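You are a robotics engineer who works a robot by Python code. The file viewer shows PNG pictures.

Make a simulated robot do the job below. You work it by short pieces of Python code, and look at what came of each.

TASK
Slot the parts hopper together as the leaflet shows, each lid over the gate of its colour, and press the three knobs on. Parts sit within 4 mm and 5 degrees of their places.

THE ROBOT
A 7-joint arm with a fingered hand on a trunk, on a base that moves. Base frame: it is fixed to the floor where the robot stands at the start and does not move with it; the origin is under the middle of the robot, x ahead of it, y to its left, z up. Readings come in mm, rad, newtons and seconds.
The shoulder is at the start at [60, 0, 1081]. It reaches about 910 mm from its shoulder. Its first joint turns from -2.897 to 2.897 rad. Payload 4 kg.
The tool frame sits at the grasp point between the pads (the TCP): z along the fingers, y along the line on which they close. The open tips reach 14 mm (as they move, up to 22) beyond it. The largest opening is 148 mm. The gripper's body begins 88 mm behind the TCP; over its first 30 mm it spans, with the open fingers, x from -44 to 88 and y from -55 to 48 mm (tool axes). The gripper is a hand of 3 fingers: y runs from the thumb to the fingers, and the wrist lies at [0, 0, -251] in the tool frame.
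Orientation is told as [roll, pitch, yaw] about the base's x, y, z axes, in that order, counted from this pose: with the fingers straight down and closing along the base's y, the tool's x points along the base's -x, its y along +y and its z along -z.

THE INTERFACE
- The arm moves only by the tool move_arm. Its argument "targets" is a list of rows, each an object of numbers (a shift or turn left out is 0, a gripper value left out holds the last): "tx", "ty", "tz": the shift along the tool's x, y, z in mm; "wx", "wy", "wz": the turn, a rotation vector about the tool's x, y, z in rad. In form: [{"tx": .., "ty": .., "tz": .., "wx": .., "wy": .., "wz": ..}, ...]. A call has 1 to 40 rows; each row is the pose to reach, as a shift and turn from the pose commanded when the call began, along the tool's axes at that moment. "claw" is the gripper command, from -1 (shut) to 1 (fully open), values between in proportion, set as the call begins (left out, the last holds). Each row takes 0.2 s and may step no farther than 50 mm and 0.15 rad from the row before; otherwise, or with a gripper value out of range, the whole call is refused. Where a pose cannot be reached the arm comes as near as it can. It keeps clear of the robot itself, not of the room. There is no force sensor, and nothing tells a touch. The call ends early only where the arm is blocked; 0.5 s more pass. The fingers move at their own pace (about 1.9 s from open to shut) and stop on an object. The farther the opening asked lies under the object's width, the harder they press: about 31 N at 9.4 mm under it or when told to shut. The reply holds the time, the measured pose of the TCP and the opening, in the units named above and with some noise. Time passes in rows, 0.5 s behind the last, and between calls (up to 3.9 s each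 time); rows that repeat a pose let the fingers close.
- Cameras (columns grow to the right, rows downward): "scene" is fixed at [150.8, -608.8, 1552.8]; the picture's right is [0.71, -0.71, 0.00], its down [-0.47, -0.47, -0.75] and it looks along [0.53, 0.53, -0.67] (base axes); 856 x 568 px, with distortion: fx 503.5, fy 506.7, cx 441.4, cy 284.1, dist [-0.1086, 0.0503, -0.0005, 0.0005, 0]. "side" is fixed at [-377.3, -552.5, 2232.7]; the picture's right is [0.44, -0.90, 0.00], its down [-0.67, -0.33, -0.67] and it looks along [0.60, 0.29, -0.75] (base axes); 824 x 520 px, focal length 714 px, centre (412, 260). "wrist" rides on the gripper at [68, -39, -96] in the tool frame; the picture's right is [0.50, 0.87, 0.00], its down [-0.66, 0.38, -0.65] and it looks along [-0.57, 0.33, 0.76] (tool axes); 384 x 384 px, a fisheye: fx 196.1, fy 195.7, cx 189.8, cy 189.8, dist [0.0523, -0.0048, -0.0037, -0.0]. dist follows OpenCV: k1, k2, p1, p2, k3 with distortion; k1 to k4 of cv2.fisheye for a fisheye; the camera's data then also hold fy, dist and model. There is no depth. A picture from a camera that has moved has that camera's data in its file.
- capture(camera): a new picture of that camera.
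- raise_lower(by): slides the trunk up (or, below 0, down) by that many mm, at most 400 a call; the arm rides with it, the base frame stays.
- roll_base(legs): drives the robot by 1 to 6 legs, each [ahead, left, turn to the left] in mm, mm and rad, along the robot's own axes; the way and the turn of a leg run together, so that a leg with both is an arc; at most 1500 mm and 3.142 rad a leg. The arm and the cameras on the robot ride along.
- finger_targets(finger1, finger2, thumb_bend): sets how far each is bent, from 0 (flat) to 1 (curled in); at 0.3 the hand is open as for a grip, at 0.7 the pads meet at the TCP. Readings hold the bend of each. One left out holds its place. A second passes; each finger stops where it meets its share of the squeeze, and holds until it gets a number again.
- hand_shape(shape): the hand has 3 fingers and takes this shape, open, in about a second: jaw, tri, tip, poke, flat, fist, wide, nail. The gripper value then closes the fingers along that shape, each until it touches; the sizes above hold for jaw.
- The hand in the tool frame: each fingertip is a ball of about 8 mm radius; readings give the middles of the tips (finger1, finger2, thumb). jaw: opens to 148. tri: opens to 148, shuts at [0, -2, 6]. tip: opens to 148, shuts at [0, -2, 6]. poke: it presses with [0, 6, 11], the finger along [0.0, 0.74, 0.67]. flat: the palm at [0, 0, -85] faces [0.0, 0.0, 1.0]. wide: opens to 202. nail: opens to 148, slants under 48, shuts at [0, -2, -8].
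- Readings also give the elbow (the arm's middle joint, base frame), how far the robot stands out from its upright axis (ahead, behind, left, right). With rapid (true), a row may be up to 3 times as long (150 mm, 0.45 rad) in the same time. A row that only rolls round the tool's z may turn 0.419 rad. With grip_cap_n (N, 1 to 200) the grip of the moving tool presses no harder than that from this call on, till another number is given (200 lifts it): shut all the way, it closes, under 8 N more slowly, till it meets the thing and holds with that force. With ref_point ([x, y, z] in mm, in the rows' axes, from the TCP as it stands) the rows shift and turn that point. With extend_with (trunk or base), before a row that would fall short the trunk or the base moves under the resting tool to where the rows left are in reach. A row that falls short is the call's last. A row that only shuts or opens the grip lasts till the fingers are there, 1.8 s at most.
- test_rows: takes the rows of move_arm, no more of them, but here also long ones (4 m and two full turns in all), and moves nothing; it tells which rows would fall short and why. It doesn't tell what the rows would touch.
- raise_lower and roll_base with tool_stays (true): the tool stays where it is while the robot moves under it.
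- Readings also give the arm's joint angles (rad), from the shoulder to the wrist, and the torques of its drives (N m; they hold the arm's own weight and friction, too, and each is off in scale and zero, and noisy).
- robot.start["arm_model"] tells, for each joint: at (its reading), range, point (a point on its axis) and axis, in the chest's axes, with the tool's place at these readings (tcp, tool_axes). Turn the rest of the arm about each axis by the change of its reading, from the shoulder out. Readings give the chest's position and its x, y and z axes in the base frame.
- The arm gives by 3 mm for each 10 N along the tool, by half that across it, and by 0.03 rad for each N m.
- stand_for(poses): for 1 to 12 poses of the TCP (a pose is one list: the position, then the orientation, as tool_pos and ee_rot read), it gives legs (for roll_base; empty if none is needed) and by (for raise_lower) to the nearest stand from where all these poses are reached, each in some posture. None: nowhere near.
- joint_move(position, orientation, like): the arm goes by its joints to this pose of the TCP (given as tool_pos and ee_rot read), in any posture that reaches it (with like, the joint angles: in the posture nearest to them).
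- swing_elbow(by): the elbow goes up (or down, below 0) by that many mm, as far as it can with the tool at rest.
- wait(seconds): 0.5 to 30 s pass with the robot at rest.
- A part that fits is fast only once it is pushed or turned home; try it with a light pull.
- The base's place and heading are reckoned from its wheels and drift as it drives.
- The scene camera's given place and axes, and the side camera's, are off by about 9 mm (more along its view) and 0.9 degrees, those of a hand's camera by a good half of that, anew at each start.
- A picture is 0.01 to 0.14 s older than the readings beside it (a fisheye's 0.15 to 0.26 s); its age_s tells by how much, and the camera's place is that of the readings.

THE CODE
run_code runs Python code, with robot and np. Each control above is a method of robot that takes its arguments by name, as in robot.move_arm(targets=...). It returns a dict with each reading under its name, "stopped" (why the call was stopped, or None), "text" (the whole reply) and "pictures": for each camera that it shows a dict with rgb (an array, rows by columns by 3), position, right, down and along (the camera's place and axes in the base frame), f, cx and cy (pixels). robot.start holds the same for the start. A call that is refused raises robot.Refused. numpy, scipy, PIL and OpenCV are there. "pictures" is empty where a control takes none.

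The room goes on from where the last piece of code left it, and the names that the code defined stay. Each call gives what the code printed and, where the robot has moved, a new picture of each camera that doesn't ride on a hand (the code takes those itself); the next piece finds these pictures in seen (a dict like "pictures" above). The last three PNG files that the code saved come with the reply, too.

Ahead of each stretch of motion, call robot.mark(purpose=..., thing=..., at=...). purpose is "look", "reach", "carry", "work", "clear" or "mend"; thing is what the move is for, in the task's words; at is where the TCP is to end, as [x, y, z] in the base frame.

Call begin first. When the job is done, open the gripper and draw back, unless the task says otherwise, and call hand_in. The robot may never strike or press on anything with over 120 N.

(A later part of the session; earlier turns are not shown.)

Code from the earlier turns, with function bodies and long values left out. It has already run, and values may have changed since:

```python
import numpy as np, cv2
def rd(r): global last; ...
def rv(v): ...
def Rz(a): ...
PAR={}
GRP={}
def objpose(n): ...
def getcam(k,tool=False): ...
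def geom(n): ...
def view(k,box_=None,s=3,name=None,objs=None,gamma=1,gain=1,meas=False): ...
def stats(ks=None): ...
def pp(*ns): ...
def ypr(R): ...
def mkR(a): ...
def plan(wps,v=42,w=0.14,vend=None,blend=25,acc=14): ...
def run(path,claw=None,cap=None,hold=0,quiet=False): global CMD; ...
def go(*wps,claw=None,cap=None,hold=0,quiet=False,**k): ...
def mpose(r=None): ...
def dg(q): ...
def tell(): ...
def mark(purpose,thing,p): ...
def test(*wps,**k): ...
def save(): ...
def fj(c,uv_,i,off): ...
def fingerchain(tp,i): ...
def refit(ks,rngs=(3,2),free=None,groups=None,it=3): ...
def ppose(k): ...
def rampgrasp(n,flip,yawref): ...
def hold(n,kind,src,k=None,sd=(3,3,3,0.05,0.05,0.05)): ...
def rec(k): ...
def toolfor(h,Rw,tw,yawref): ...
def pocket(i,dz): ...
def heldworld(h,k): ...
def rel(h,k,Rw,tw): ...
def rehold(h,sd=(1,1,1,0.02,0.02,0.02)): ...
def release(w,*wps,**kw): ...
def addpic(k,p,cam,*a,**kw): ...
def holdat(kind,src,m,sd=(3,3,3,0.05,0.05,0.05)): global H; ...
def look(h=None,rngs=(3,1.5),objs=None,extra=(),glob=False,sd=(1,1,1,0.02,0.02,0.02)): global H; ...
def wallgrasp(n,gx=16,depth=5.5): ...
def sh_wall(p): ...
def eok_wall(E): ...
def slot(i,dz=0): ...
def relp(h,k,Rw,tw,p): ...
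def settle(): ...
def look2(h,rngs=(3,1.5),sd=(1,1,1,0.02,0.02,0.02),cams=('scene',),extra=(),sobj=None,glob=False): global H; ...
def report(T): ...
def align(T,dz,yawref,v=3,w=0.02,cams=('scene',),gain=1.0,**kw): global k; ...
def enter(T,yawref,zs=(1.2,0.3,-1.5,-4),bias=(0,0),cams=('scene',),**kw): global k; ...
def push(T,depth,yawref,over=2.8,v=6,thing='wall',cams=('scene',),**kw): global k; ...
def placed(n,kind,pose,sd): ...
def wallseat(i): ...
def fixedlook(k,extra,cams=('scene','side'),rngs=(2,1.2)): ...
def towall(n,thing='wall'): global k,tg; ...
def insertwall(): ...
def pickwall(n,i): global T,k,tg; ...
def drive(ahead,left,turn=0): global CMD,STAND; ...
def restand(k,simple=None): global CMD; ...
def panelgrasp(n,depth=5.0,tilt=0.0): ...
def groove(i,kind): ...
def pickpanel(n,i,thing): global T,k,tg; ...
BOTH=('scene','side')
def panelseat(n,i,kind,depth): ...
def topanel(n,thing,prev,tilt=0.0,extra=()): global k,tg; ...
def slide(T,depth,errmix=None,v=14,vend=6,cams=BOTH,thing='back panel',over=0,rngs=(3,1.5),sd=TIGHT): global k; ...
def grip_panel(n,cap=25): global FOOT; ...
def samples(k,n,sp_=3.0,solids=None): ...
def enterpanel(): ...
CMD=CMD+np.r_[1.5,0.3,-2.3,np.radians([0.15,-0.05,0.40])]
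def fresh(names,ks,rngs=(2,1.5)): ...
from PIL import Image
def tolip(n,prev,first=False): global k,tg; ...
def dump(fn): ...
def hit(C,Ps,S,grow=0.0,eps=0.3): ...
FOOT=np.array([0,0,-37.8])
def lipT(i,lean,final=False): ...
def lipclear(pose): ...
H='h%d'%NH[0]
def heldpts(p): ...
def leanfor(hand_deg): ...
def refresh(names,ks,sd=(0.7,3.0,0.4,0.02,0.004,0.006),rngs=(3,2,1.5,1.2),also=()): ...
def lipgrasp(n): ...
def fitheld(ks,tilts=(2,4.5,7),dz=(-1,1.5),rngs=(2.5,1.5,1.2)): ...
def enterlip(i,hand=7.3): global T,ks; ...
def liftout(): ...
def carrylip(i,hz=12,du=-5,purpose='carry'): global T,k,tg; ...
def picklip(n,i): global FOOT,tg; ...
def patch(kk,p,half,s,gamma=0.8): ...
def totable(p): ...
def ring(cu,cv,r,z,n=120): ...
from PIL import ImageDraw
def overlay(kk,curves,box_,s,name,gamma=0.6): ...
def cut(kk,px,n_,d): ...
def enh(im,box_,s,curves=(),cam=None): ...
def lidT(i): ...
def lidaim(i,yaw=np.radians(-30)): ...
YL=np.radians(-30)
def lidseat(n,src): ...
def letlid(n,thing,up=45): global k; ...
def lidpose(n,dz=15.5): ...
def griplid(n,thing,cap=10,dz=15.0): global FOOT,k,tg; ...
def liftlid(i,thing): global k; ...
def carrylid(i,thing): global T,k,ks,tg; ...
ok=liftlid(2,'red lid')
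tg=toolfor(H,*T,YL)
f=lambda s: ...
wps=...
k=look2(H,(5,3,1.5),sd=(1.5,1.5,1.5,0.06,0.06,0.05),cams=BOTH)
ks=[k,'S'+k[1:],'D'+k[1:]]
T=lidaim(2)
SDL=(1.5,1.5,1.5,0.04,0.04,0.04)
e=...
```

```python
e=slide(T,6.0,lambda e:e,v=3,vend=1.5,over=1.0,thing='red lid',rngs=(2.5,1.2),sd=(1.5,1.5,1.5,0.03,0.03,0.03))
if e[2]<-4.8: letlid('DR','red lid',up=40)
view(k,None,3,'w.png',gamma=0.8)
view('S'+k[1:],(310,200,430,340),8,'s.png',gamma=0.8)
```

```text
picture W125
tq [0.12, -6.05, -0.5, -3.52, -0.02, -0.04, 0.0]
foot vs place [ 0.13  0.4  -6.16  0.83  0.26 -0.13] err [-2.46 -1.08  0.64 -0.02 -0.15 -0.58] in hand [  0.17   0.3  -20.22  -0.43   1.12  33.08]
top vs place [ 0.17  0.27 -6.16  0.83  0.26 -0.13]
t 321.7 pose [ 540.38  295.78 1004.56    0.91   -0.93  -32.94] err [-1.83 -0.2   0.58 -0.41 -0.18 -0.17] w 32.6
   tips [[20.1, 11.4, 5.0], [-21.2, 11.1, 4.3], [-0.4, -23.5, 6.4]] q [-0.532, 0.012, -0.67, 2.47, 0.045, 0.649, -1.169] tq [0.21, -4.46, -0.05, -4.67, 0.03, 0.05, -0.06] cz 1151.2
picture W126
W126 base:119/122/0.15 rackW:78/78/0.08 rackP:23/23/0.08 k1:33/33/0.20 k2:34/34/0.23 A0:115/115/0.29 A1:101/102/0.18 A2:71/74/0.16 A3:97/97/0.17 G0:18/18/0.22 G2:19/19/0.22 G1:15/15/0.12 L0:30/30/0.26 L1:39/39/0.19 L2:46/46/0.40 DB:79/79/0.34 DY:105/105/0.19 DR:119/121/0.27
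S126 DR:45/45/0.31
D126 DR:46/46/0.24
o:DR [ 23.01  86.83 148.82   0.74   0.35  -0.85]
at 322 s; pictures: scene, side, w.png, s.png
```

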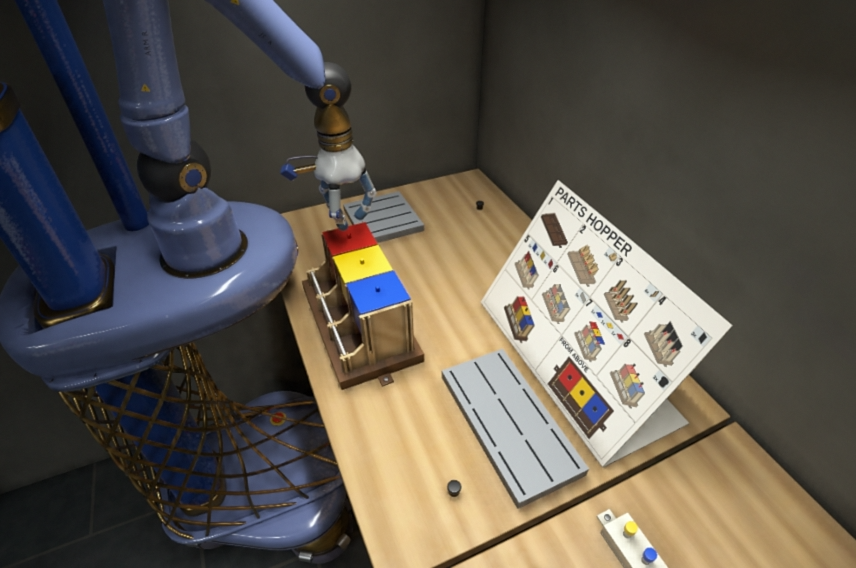

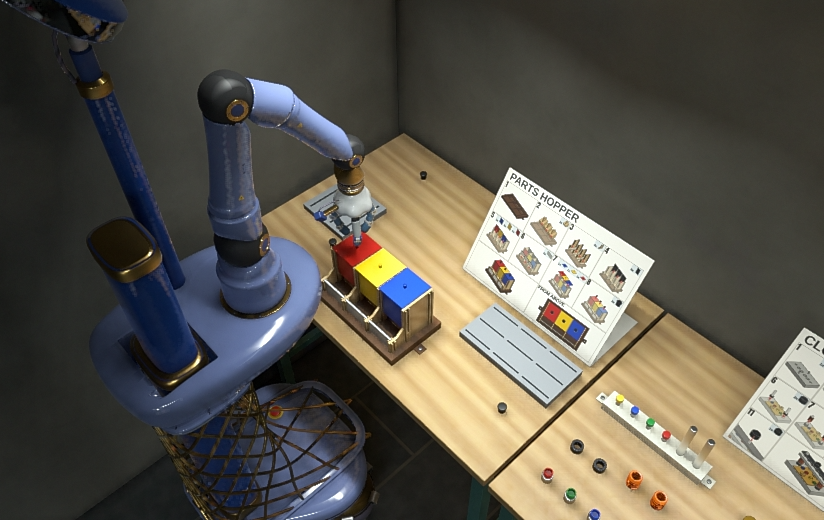

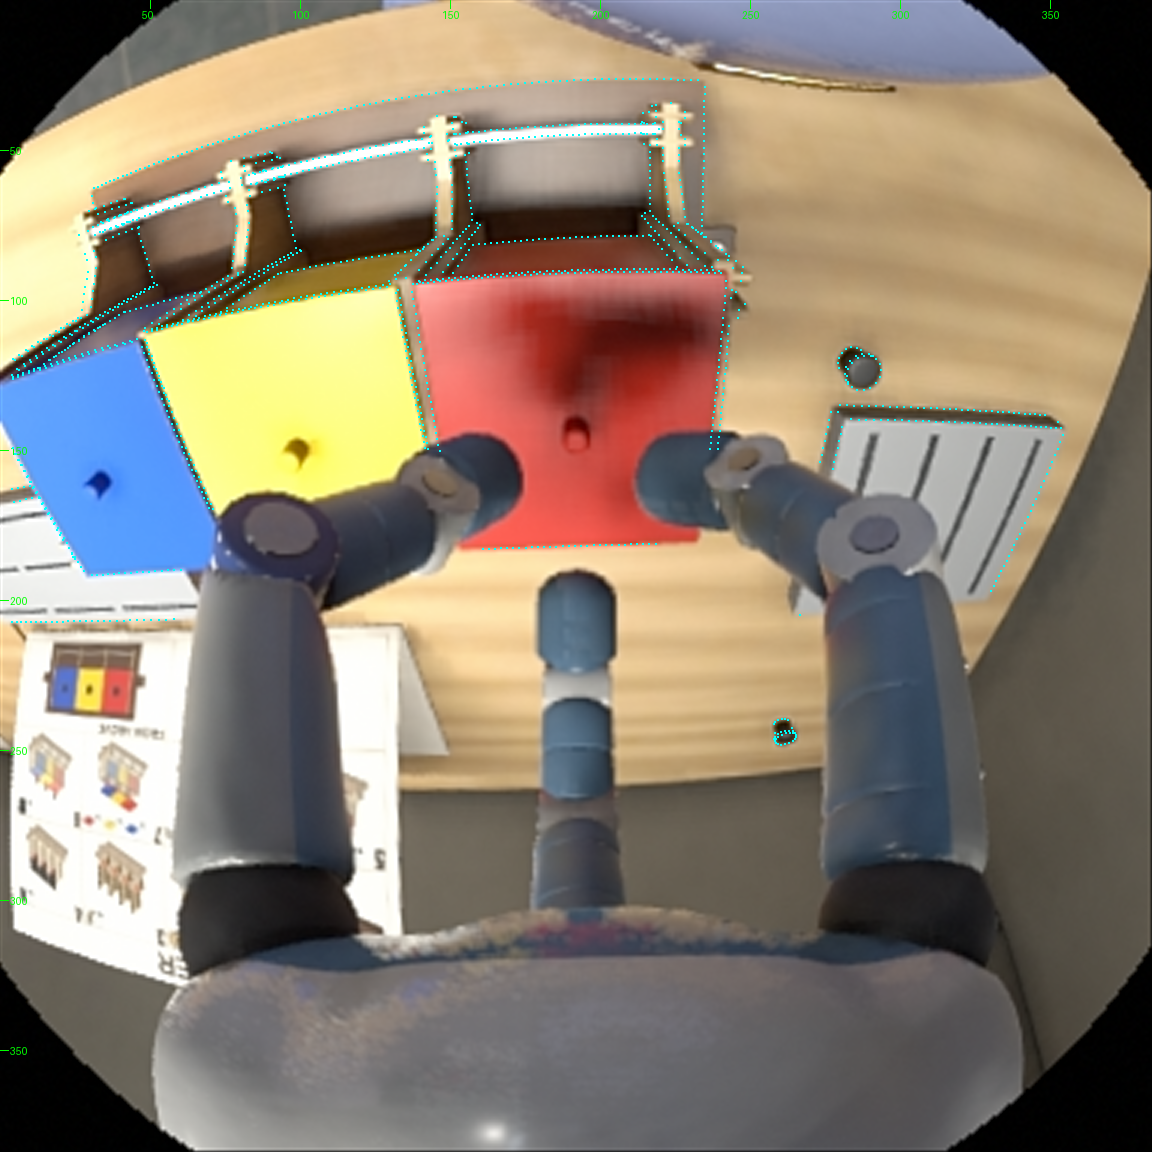

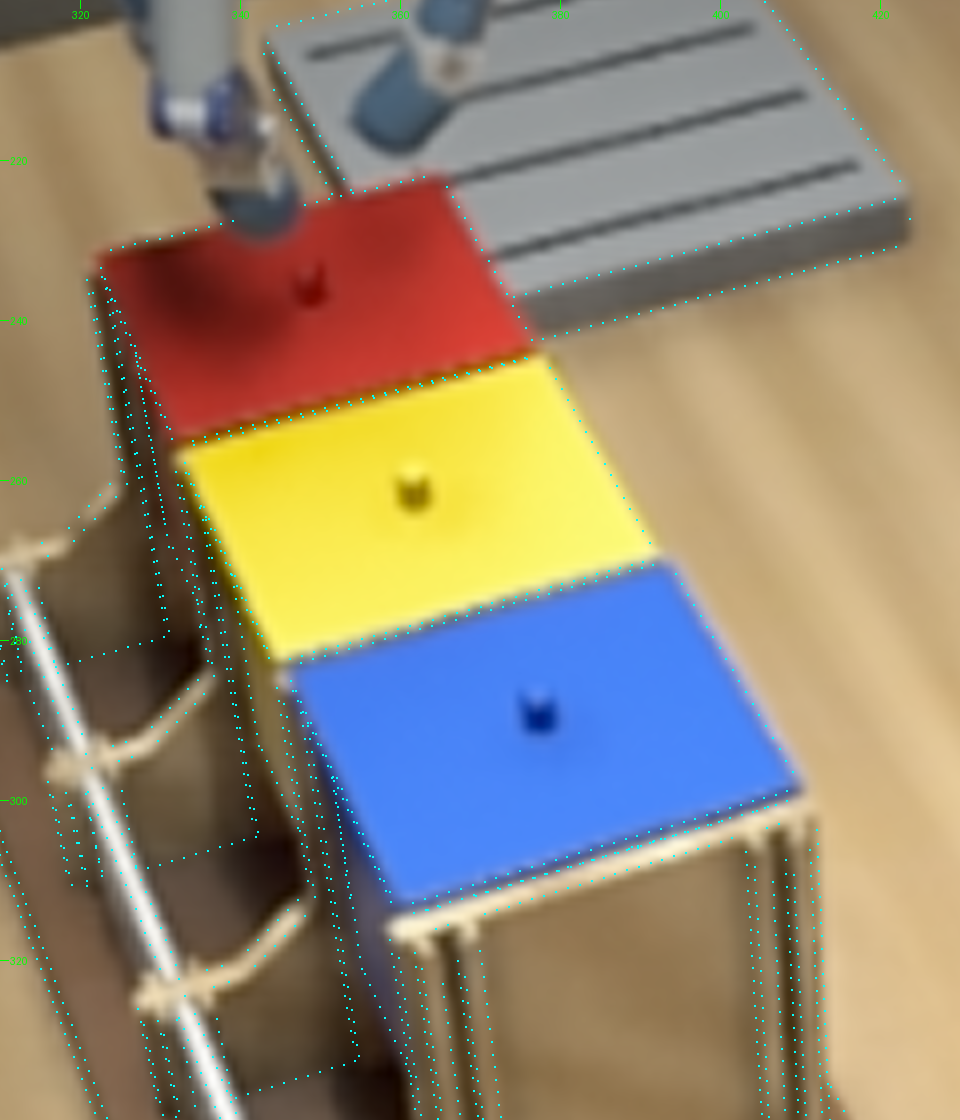

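```python
ct=getcam(k,tool=True)
def cutT(px,n_,d):
    r=np.array(ct.ray(np.array(px,float))).ravel(); n_=np.array(n_,float); s=(d-n_@ct.C)/(n_@r); return ct.C+s*r
print(last['fingertips'])
view(k,(125,130,260,235),8,'a.png',objs=[],gamma=0.8)
ims=[patch(kk,objpose('k3')[1]-[0,0,8],20,14,0.6) for kk in ('W93','W99')]
Image.fromarray(np.hstack(ims)).save('b.png')
view('W93',(45,148,90,190),18,'c.png',objs=['k3'],gamma=0.6)
```

```text
[[20.1, 11.4, 5.0], [-21.2, 11.1, 4.3], [-0.4, -23.5, 6.4]]
at 322 s; pictures: a.png, b.png, c.png
```

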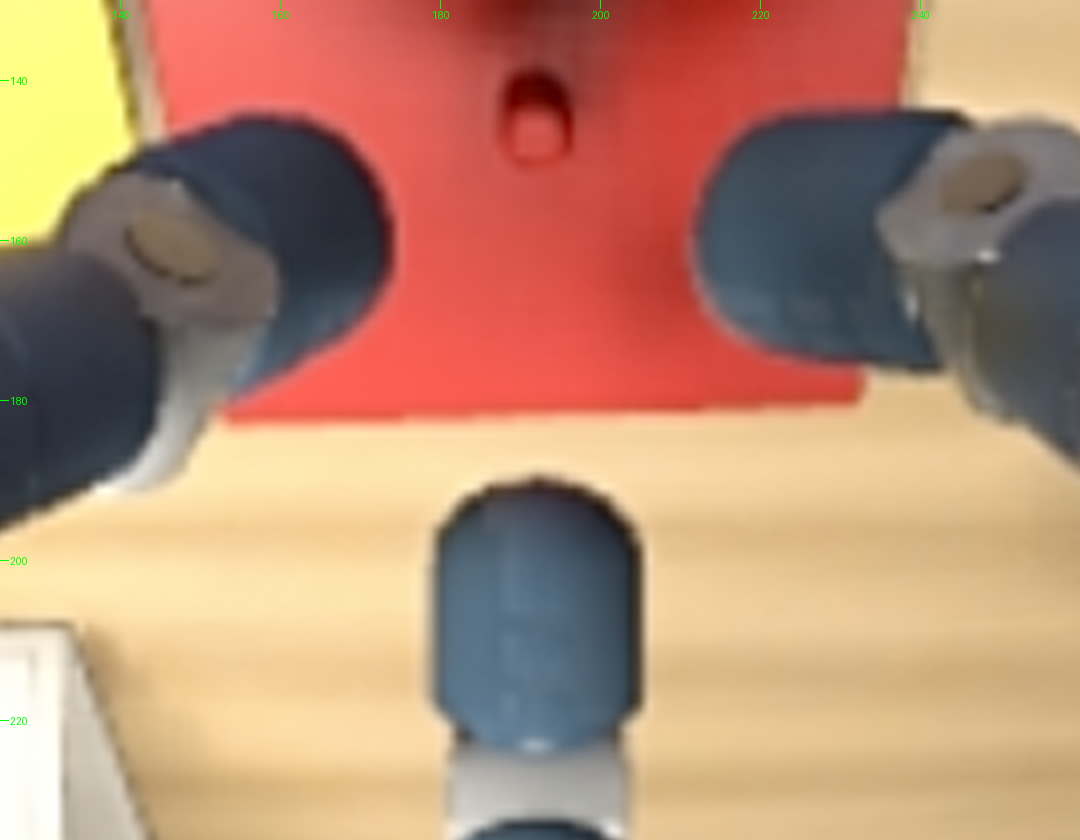

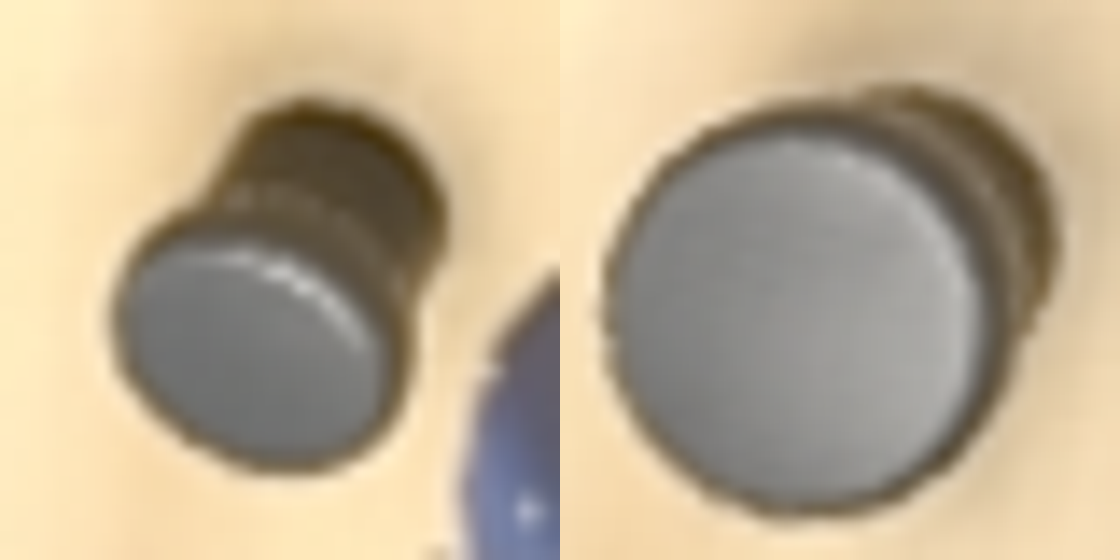

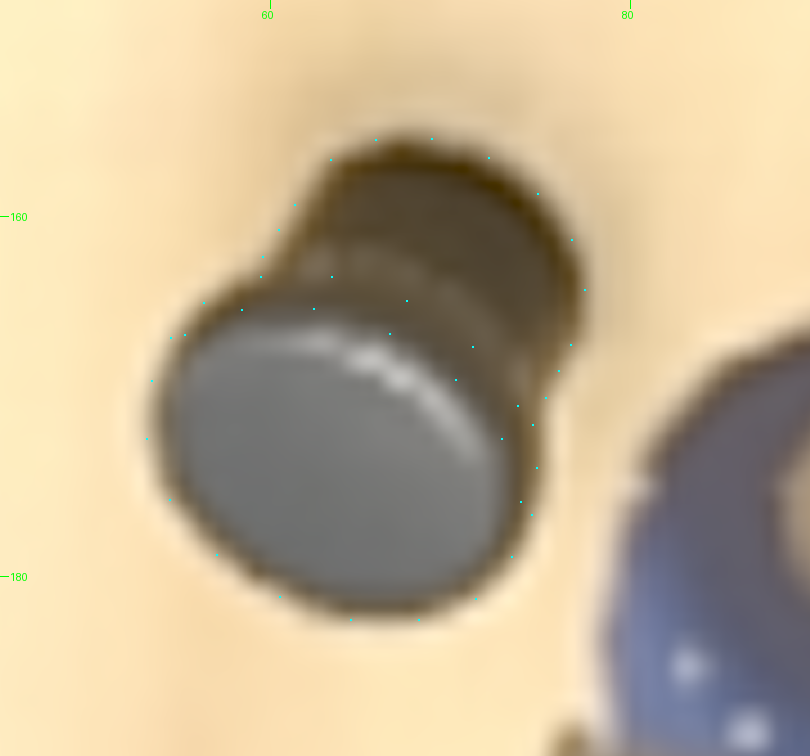

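```python
for px,n_ in [((158.8,159.7),[1,0,0]),((226.7,159.3),[0.5,-0.866,0])]:
    p=cutT(px,n_,0); d=np.linalg.norm(p-ct.C); print(p.round(1),'r',np.hypot(p[0],p[1]).round(1),'radius',(15.2/196*d).round(1))
YK=np.radians(-76)
for n in ['k1','k2','k3']:
    t_=objpose(n)[1]; print(n,t_.round(1)); p=np.r_[t_+[0,0,8],0,0,YK]; test(p+[0,0,190,0,0,0],p+[0,0,30,0,0,0],p)
sh_=totable(last['chest position'])+[60,0,0]; t_=objpose('k2')[1]; d=(t_-sh_)[:2]; az=np.arctan2(d[1],d[0]); print(np.linalg.norm(d),np.degrees(az))
def leanpose(t,th,az,yaw):
    R=rv(np.array([np.sin(az),-np.cos(az),0])*th)@mkR([0,0,yaw]); a=ypr(R); return np.r_[t,a]
for th in (8,10,12,14):
    p=leanpose(t_+[0,0,8],np.radians(th),az,YK); print(th,dg(p),mkR(p[3:])@[0,0,1]); test(p+[-100,0,150,0,0,0],p+[-4,0,25,0,0,0],p)
```

```text
[ -0.  -25.5  10.2] r 25.5 radius 10.0
[22.1 12.7 10.9] r 25.5 radius 10.1
k1 [579.1 458.  813.2]
12 rows: every row is in reach
fingertips at the last pose, as now bent (base frame): [[713.0, 248.0, 815.0], [707.0, 207.0, 816.0], [675.0, 232.0, 815.0]]
k2 [946.6 485.4 812.6]
18 rows: would fall short: row 12, 13, 14, 15, 16, 17, 18 (row 12: the arm is stretched; short by 23.0 mm and 0.035 rad; no clear posture reaches the last pose from here; it does with the base 100.0 mm ahead and 0.0 to the left; it does with the tool turned by [-0.052, -0.524, 0.0] rad about the base axes; with extend_with the robot looks for a place from which the rows are in reach)
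fingertips at the last pose, as now bent (base frame): [[1067.0, 146.0, 816.0], [1061.0, 105.0, 817.0], [1029.0, 130.0, 816.0]]
k3 [ 538.  -197.2  812.6]
19 rows: every row is in reach
fingertips at the last pose, as now bent (base frame): [[446.0, -352.0, 818.0], [440.0, -392.0, 819.0], [408.0, -368.0, 818.0]]
694.08836421069 13.169868142850621
8 [946.63 485.4  820.56   1.82  -7.79 -76.  ] [-0.14 -0.03  0.99]
15 rows: every row is in reach
fingertips at the last pose, as now bent (base frame): [[1068.0, 146.0, 817.0], [1062.0, 105.0, 819.0], [1030.0, 130.0, 812.0]]
10 [946.63 485.4  820.56   2.28  -9.74 -76.  ] [-0.17 -0.04  0.98]
15 rows: every row is in reach
fingertips at the last pose, as now bent (base frame): [[1068.0, 146.0, 818.0], [1062.0, 105.0, 819.0], [1030.0, 130.0, 812.0]]
12 [946.63 485.4  820.56   2.73 -11.68 -76.  ] [-0.2  -0.05  0.98]
15 rows: every row is in reach
fingertips at the last pose, as now bent (base frame): [[1068.0, 146.0, 818.0], [1062.0, 105.0, 819.0], [1031.0, 130.0, 811.0]]
14 [946.63 485.4  820.56   3.19 -13.63 -76.  ] [-0.24 -0.06  0.97]
15 rows: every row is in reach
fingertips at the last pose, as now bent (base frame): [[1068.0, 146.0, 819.0], [1062.0, 105.0, 820.0], [1031.0, 129.0, 810.0]]
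at 322 s; pictures: scene, side
```

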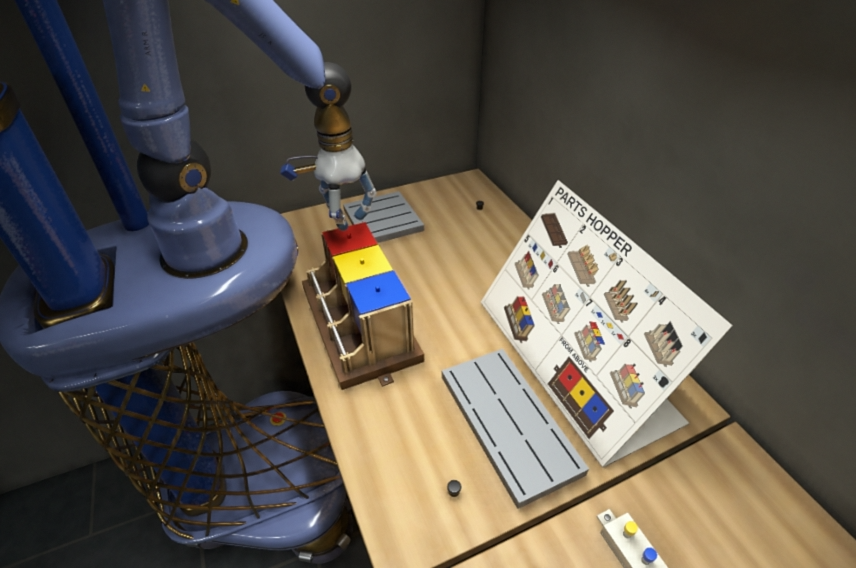

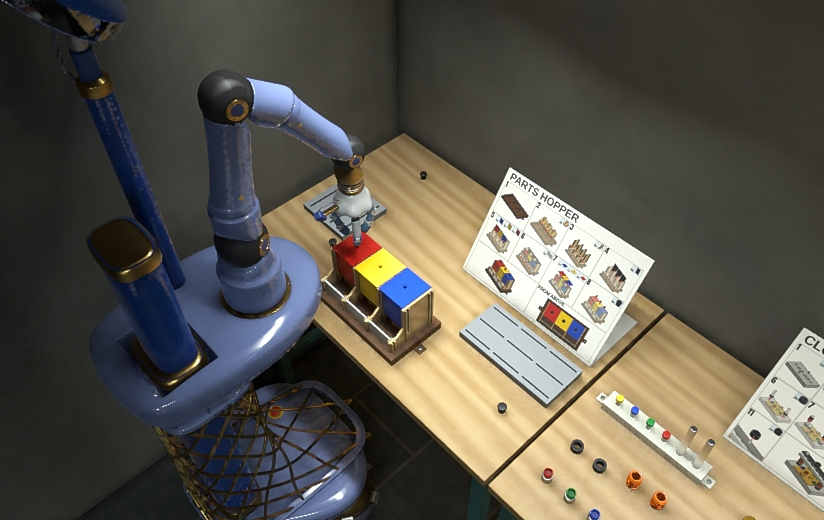

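```python
R_,t_=objpose('rackW'); V=geom('rackW')[0][0][0]@R_.T+t_; print(V.round(0))
def knobpose(n,dz=8.0): return np.r_[objpose(n)[1]+[0,0,dz],0,0,YK]
tg=knobpose('k1'); mark('reach','knob',tg)
wps=[np.r_[CMD[0]+15,CMD[1]+100,1005,0,0,np.radians(-55)],np.r_[tg[0]-2,tg[1]-3,930,tg[3:]],tg+[0,0,45,0,0,0],tg+[0,0,19,0,0,0]]
print(np.array(plan(wps,blend=[30,25,12],vend=5))[:,:3].round(0).tolist())
```

```text
[[608. 451. 796.]
 [768. 451. 796.]
 [768. 451. 814.]
 [608. 451. 814.]
 [608. 627. 796.]
 [768. 627. 796.]
 [768. 627. 814.]
 [608. 627. 814.]]
[[544.0, 307.0, 1004.0], [547.0, 330.0, 1004.0], [552.0, 364.0, 1005.0], [558.0, 396.0, 999.0], [565.0, 420.0, 975.0], [573.0, 442.0, 947.0], [578.0, 456.0, 910.0], [579.0, 458.0, 874.0], [579.0, 458.0, 850.0], [579.0, 458.0, 840.0]]
at 322 s; pictures: none, as the robot has not moved
```

```python
go(*wps,blend=[30,25,12],vend=5,hold=2)
k=look(extra=['k1']); print('at',dg(ppose(k)),'err',dg(ppose(k)-CMD)); stats([k]); pp('o:k1')
view(k,None,3,'w.png')
view(k,(160,130,225,200),14,'w2.png',objs=['k1'],gamma=0.6)
```

```text
t 324.1 pose [578.05 455.24 840.27  -0.29  -0.26 -76.08] err [-1.03 -2.77  0.1  -0.29 -0.26 -0.08] w 32.6
   tips [[20.1, 11.4, 5.0], [-21.2, 11.1, 4.3], [-0.4, -23.5, 6.4]] q [-0.607, 0.649, -0.225, 2.299, 0.571, 0.237, -0.372] tq [0.55, -12.57, -0.72, -1.76, 0.05, -0.11, -0.05] cz 1150.8
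picture W127
at [578.35 456.43 839.68  -0.3   -0.37 -76.2 ] err [-0.73 -1.58 -0.49 -0.3  -0.37 -0.2 ]
W127 base:88/88/0.14 rackW:137/140/0.10 k1:32/33/0.28 k2:12/12/0.38 A1:3/3/0.62 A2:10/10/0.32 A3:234/236/0.20
o:k1 [579.05 458.11  17.28   0.     0.     0.  ]
at 324 s; pictures: scene, side, w.png, w2.png
```

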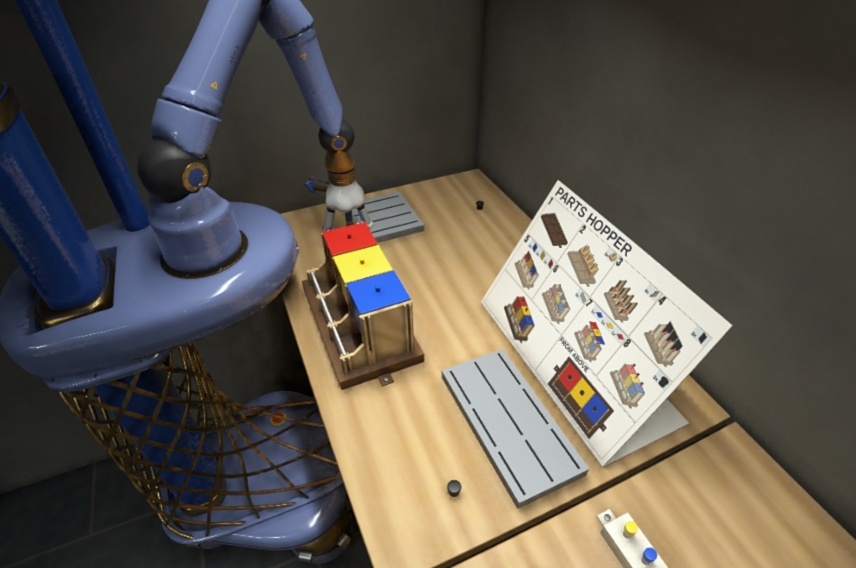

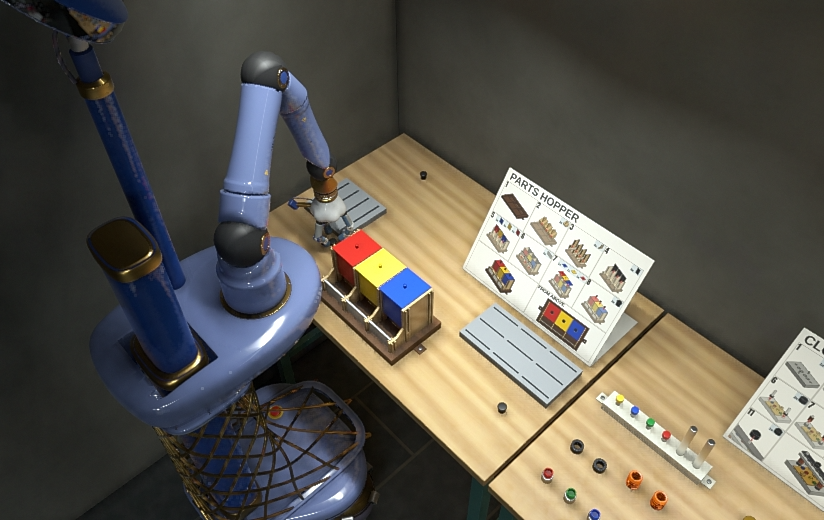

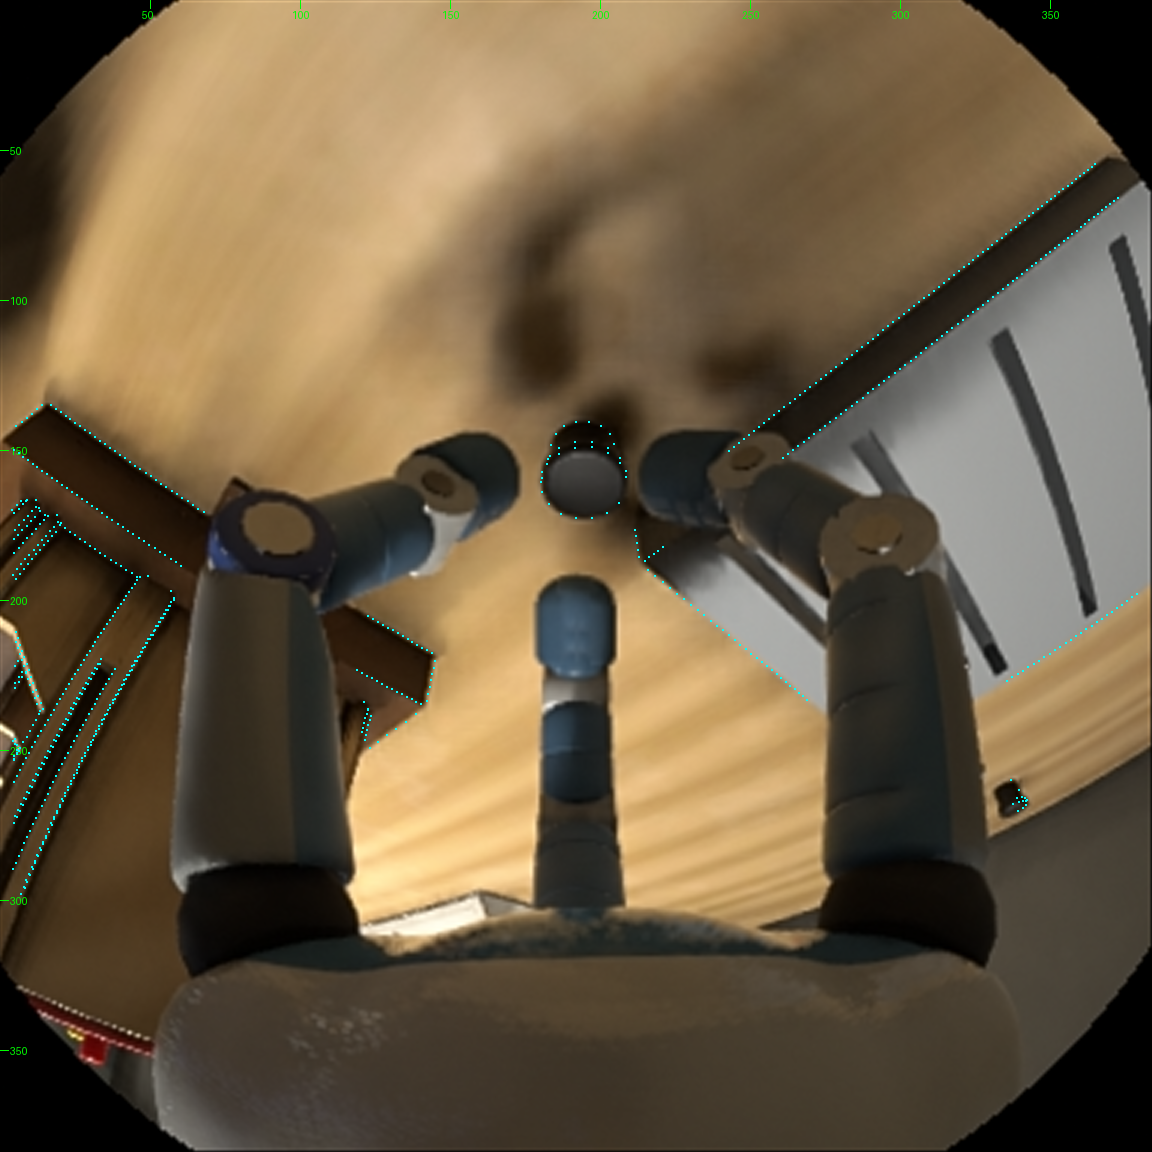

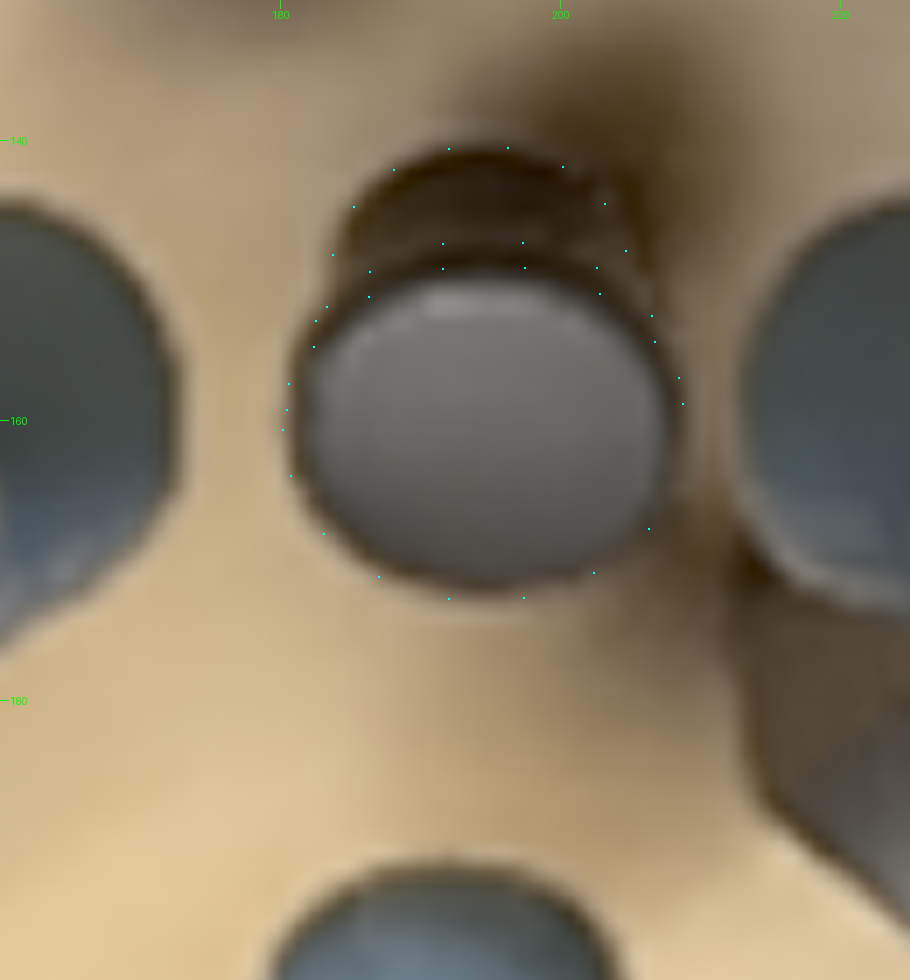

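```python
KH=17.5; PEG=10.0
def gripknob(n,pose=None,cap=25):
    global tg,FOOT
    tg=knobpose(n) if pose is None else pose
    err=(ppose(k)-CMD)*[.7,.7,0,.5,.5,0]+[0,0,0.6,0,0,0]
    mark('reach','knob',tg); go(tg-err,v=8,vend=2,quiet=True)
    off=mpose()-tg; print('off by reading',dg(off),last['joint torques'])
    assert np.hypot(off[0],off[1])<4.2 and abs(off[2])<3.5,'not closing'
    run([CMD.copy()],claw=-1,cap=cap)
    holdat('knob',n,tg+[0,0,0.5,0,0,0]); FOOT=np.array([0,0,-KH]); PAR['o:'+H][:2]=0
def pegT(lid):
    """knob origin (its top) when its foot is level with the peg's top"""
    R,t=objpose(lid); Rb,_=objpose('base'); return Rb@Rz(YK+PAR['o:'+H][5]-ypr(Rb)[2]),t+Rb@[0,0,PEG+KH]
def hoverknob(lid,wps0,blend,hz=7):
    global T,tg,k,ks
    T=pegT(lid); tg=toolfor(H,*T,YK); mark('carry','knob',tg+[0,0,-PEG,0,0,0])
    go(*wps0(tg),tg+[0,0,hz,0,0,0],blend=blend,vend=4,hold=2)
    k=look2(H,(3,1.5),sd=(1,1,1.5,0.05,0.05,0.001),cams=BOTH,extra=[lid]); ks=[k,'S'+k[1:],'D'+k[1:]]; stats(ks); T=pegT(lid); report(T)
def knobviews(lid):
    R,t=objpose(lid); Rk,tk=heldworld(H,k); out=[]
    cur=[(ring(t[0],t[1],3.5,t[2],14),(255,255,255)),(ring(t[0],t[1],3.5,t[2]+PEG,14),(0,255,0)),(ring(0,0,8.6,-KH,24)@Rk.T+tk,(0,255,255)),(ring(0,0,10.7,-1,24)@Rk.T+tk,(255,0,255))]
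    for kk,hf,s in ((ks[0],26,11),(ks[1],13,22)):
        c_=getcam(kk); u_,v_=c_.proj((t+[0,0,PEG+6])[None])[0].round().astype(int); col=[]
        for cc in ([],cur):
            I=Image.fromarray(np.clip(255*(np.clip(c_.img,0,255)/255.)**0.55,0,255).astype(np.uint8)).crop((u_-hf,v_-hf,u_+hf,v_+hf)).resize((2*hf*s,2*hf*s),Image.BICUBIC); d=ImageDraw.Draw(I)
            for P,cl in cc:
                for x,y in (c_.proj(P)+0.5-[u_-hf,v_-hf])*s: d.ellipse([x-1.5,y-1.5,x+1.5,y+1.5],fill=cl)
            col.append(np.array(I))
        out.append(np.vstack(col))
    Image.fromarray(np.hstack(out)).save('kv.png')
gripknob('k1')
assert 8<last['grip_width']<26
c0=CMD.copy()
hoverknob('DR',lambda tg:[c0+[0,0,40,0,0,0],np.r_[c0[0]-3,c0[1]-8,945,c0[3:]],np.r_[c0[0]-18,c0[1]-65,1003,c0[3:]],np.r_[tg[0]+3,tg[1]+14,1005,tg[3:]]],[10,25,30,14])
view(k,None,3,'w.png',gamma=0.8); knobviews('DR')
```

```text
off by reading [ 0.2   0.03 -1.33 -0.01  0.05 -0.03] [0.51, -12.34, -0.53, -2.04, 0.06, -0.07, -0.05]
t 326.2 pose [579.26 458.03 819.58  -0.01   0.05 -76.03] err [-0.28 -1.17 -0.83 -0.16 -0.14 -0.03] w 20.0
   tips [[14.0, 8.1, 5.3], [-15.1, 9.1, 4.6], [0.2, -14.8, 4.8]] q [-0.555, 0.709, -0.171, 2.276, 0.586, 0.199, -0.393] tq [0.42, -12.41, -0.63, -1.94, 0.01, -0.04, -0.02] cz 1150.7
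t 329.0 pose [539.04 297.1  988.46  -0.63  -0.28 -76.08] err [-1.57  0.92  0.99 -0.64 -0.3  -0.08] w 19.9
   tips [[13.0, 8.9, 4.9], [-14.9, 8.2, 3.4], [0.2, -13.8, 4.2]] q [-0.668, 0.08, -0.798, 2.485, 0.084, 0.597, -0.438] tq [-0.22, -5.11, -0.35, -4.13, -0.1, -0.01, 0.02] cz 1150.7
picture W128
W128 base:138/139/0.13 rackW:100/100/0.10 rackP:27/27/0.09 k2:36/36/0.32 A0:19/21/0.30 A1:44/49/0.27 A2:85/86/0.33 A3:169/171/0.20 G2:16/20/0.10 G1:3/3/0.23 L0:23/29/0.26 L1:36/36/0.44 L2:62/62/0.33 DB:14/14/0.67 DY:39/39/0.33 DR:144/148/0.41 h109:3/13/0.28
S128 DR:38/39/0.27 h109:9/13/0.17
D128 DR:34/34/0.13 h109:11/12/0.45
foot vs place [-2.89  1.33  5.61  1.14  0.76 -0.22] err [-2.05 -0.06  0.02 -0.59 -0.28 -0.22] in hand [ -1.08  -0.37 -10.1    1.76   1.    76.  ]
at 329 s; pictures: scene, side, w.png, kv.png
```

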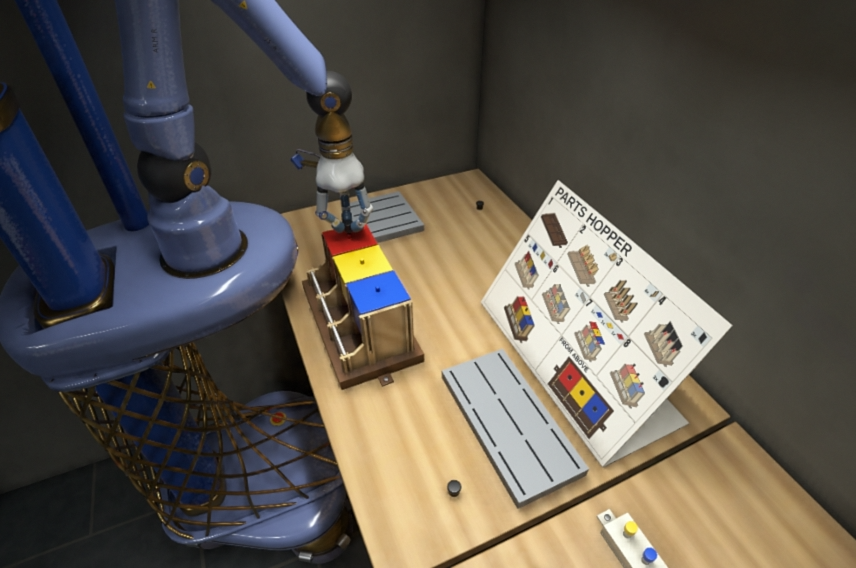

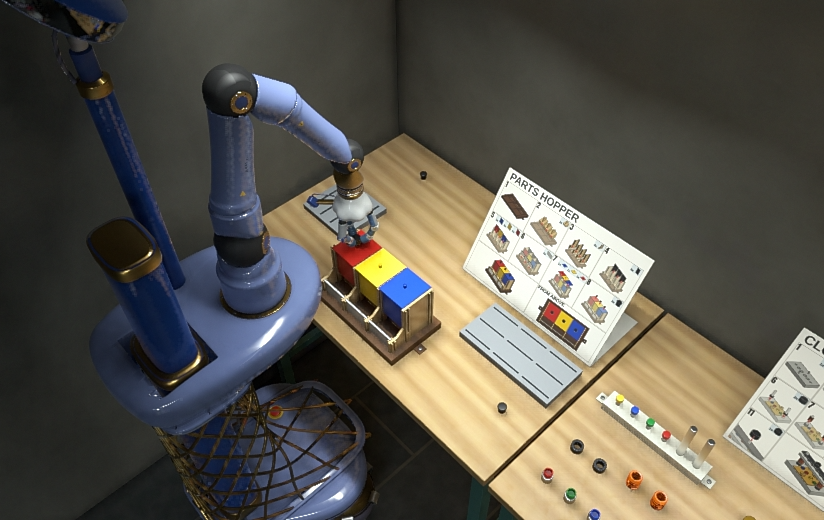

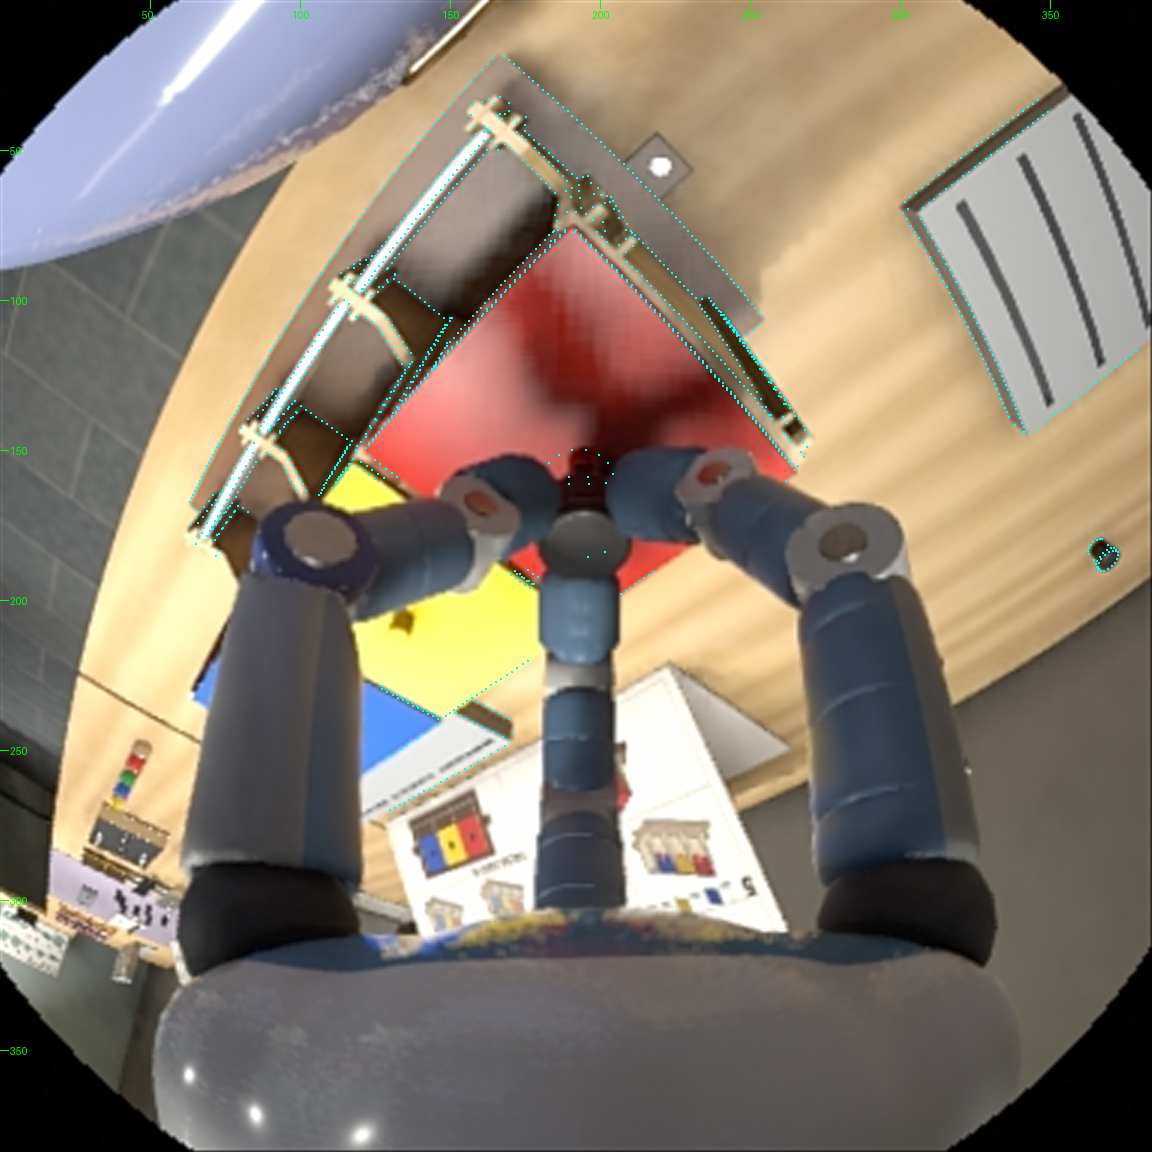

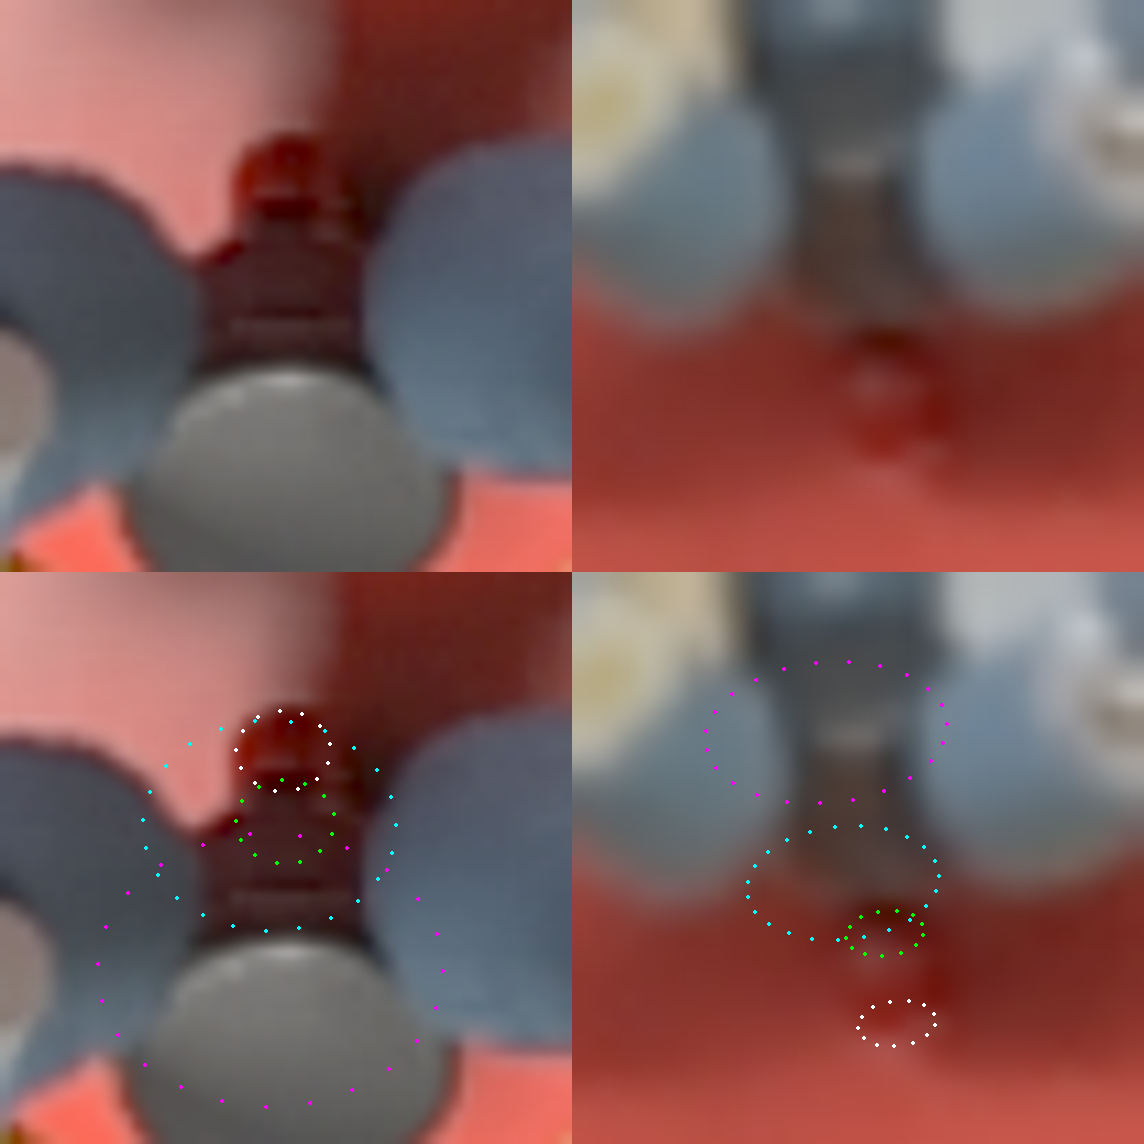

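```python
for g in [g for g in GRP if g[1]==H]: del GRP[g]
def bigview(kk,box_,s,curves,name=None,gamma=0.6,step=5):
    c_=getcam(kk); x0,y0,x1,y1=box_
    I=Image.fromarray(np.clip(255*(np.clip(c_.img,0,255)/255.)**gamma,0,255).astype(np.uint8)).crop(box_).resize(((x1-x0)*s,(y1-y0)*s),Image.BICUBIC); d=ImageDraw.Draw(I)
    for P,cl in curves:
        for x,y in (c_.proj(P)+0.5-[x0,y0])*s: d.ellipse([x-1.5,y-1.5,x+1.5,y+1.5],fill=cl)
    for x in range((x0//step+1)*step,x1,step): d.line([(x+.5-x0)*s,0,(x+.5-x0)*s,8],fill=(0,255,0)); d.text(((x+.5-x0)*s+2,8),str(x),fill=(0,255,0))
    for y in range((y0//step+1)*step,y1,step): d.line([0,(y+.5-y0)*s,8,(y+.5-y0)*s],fill=(0,255,0)); d.text((10,(y+.5-y0)*s-5),str(y),fill=(0,255,0))
    if name: I.save(name)
    return np.array(I)
bigview(k,(170,140,220,200),18,[],'a.png')
bigview(ks[1],(334,212,362,242),32,[],'b.png')
bigview(ks[2],(345,226,373,256),32,[],'c.png')
```

```text
at 329 s; pictures: a.png, b.png, c.png
```

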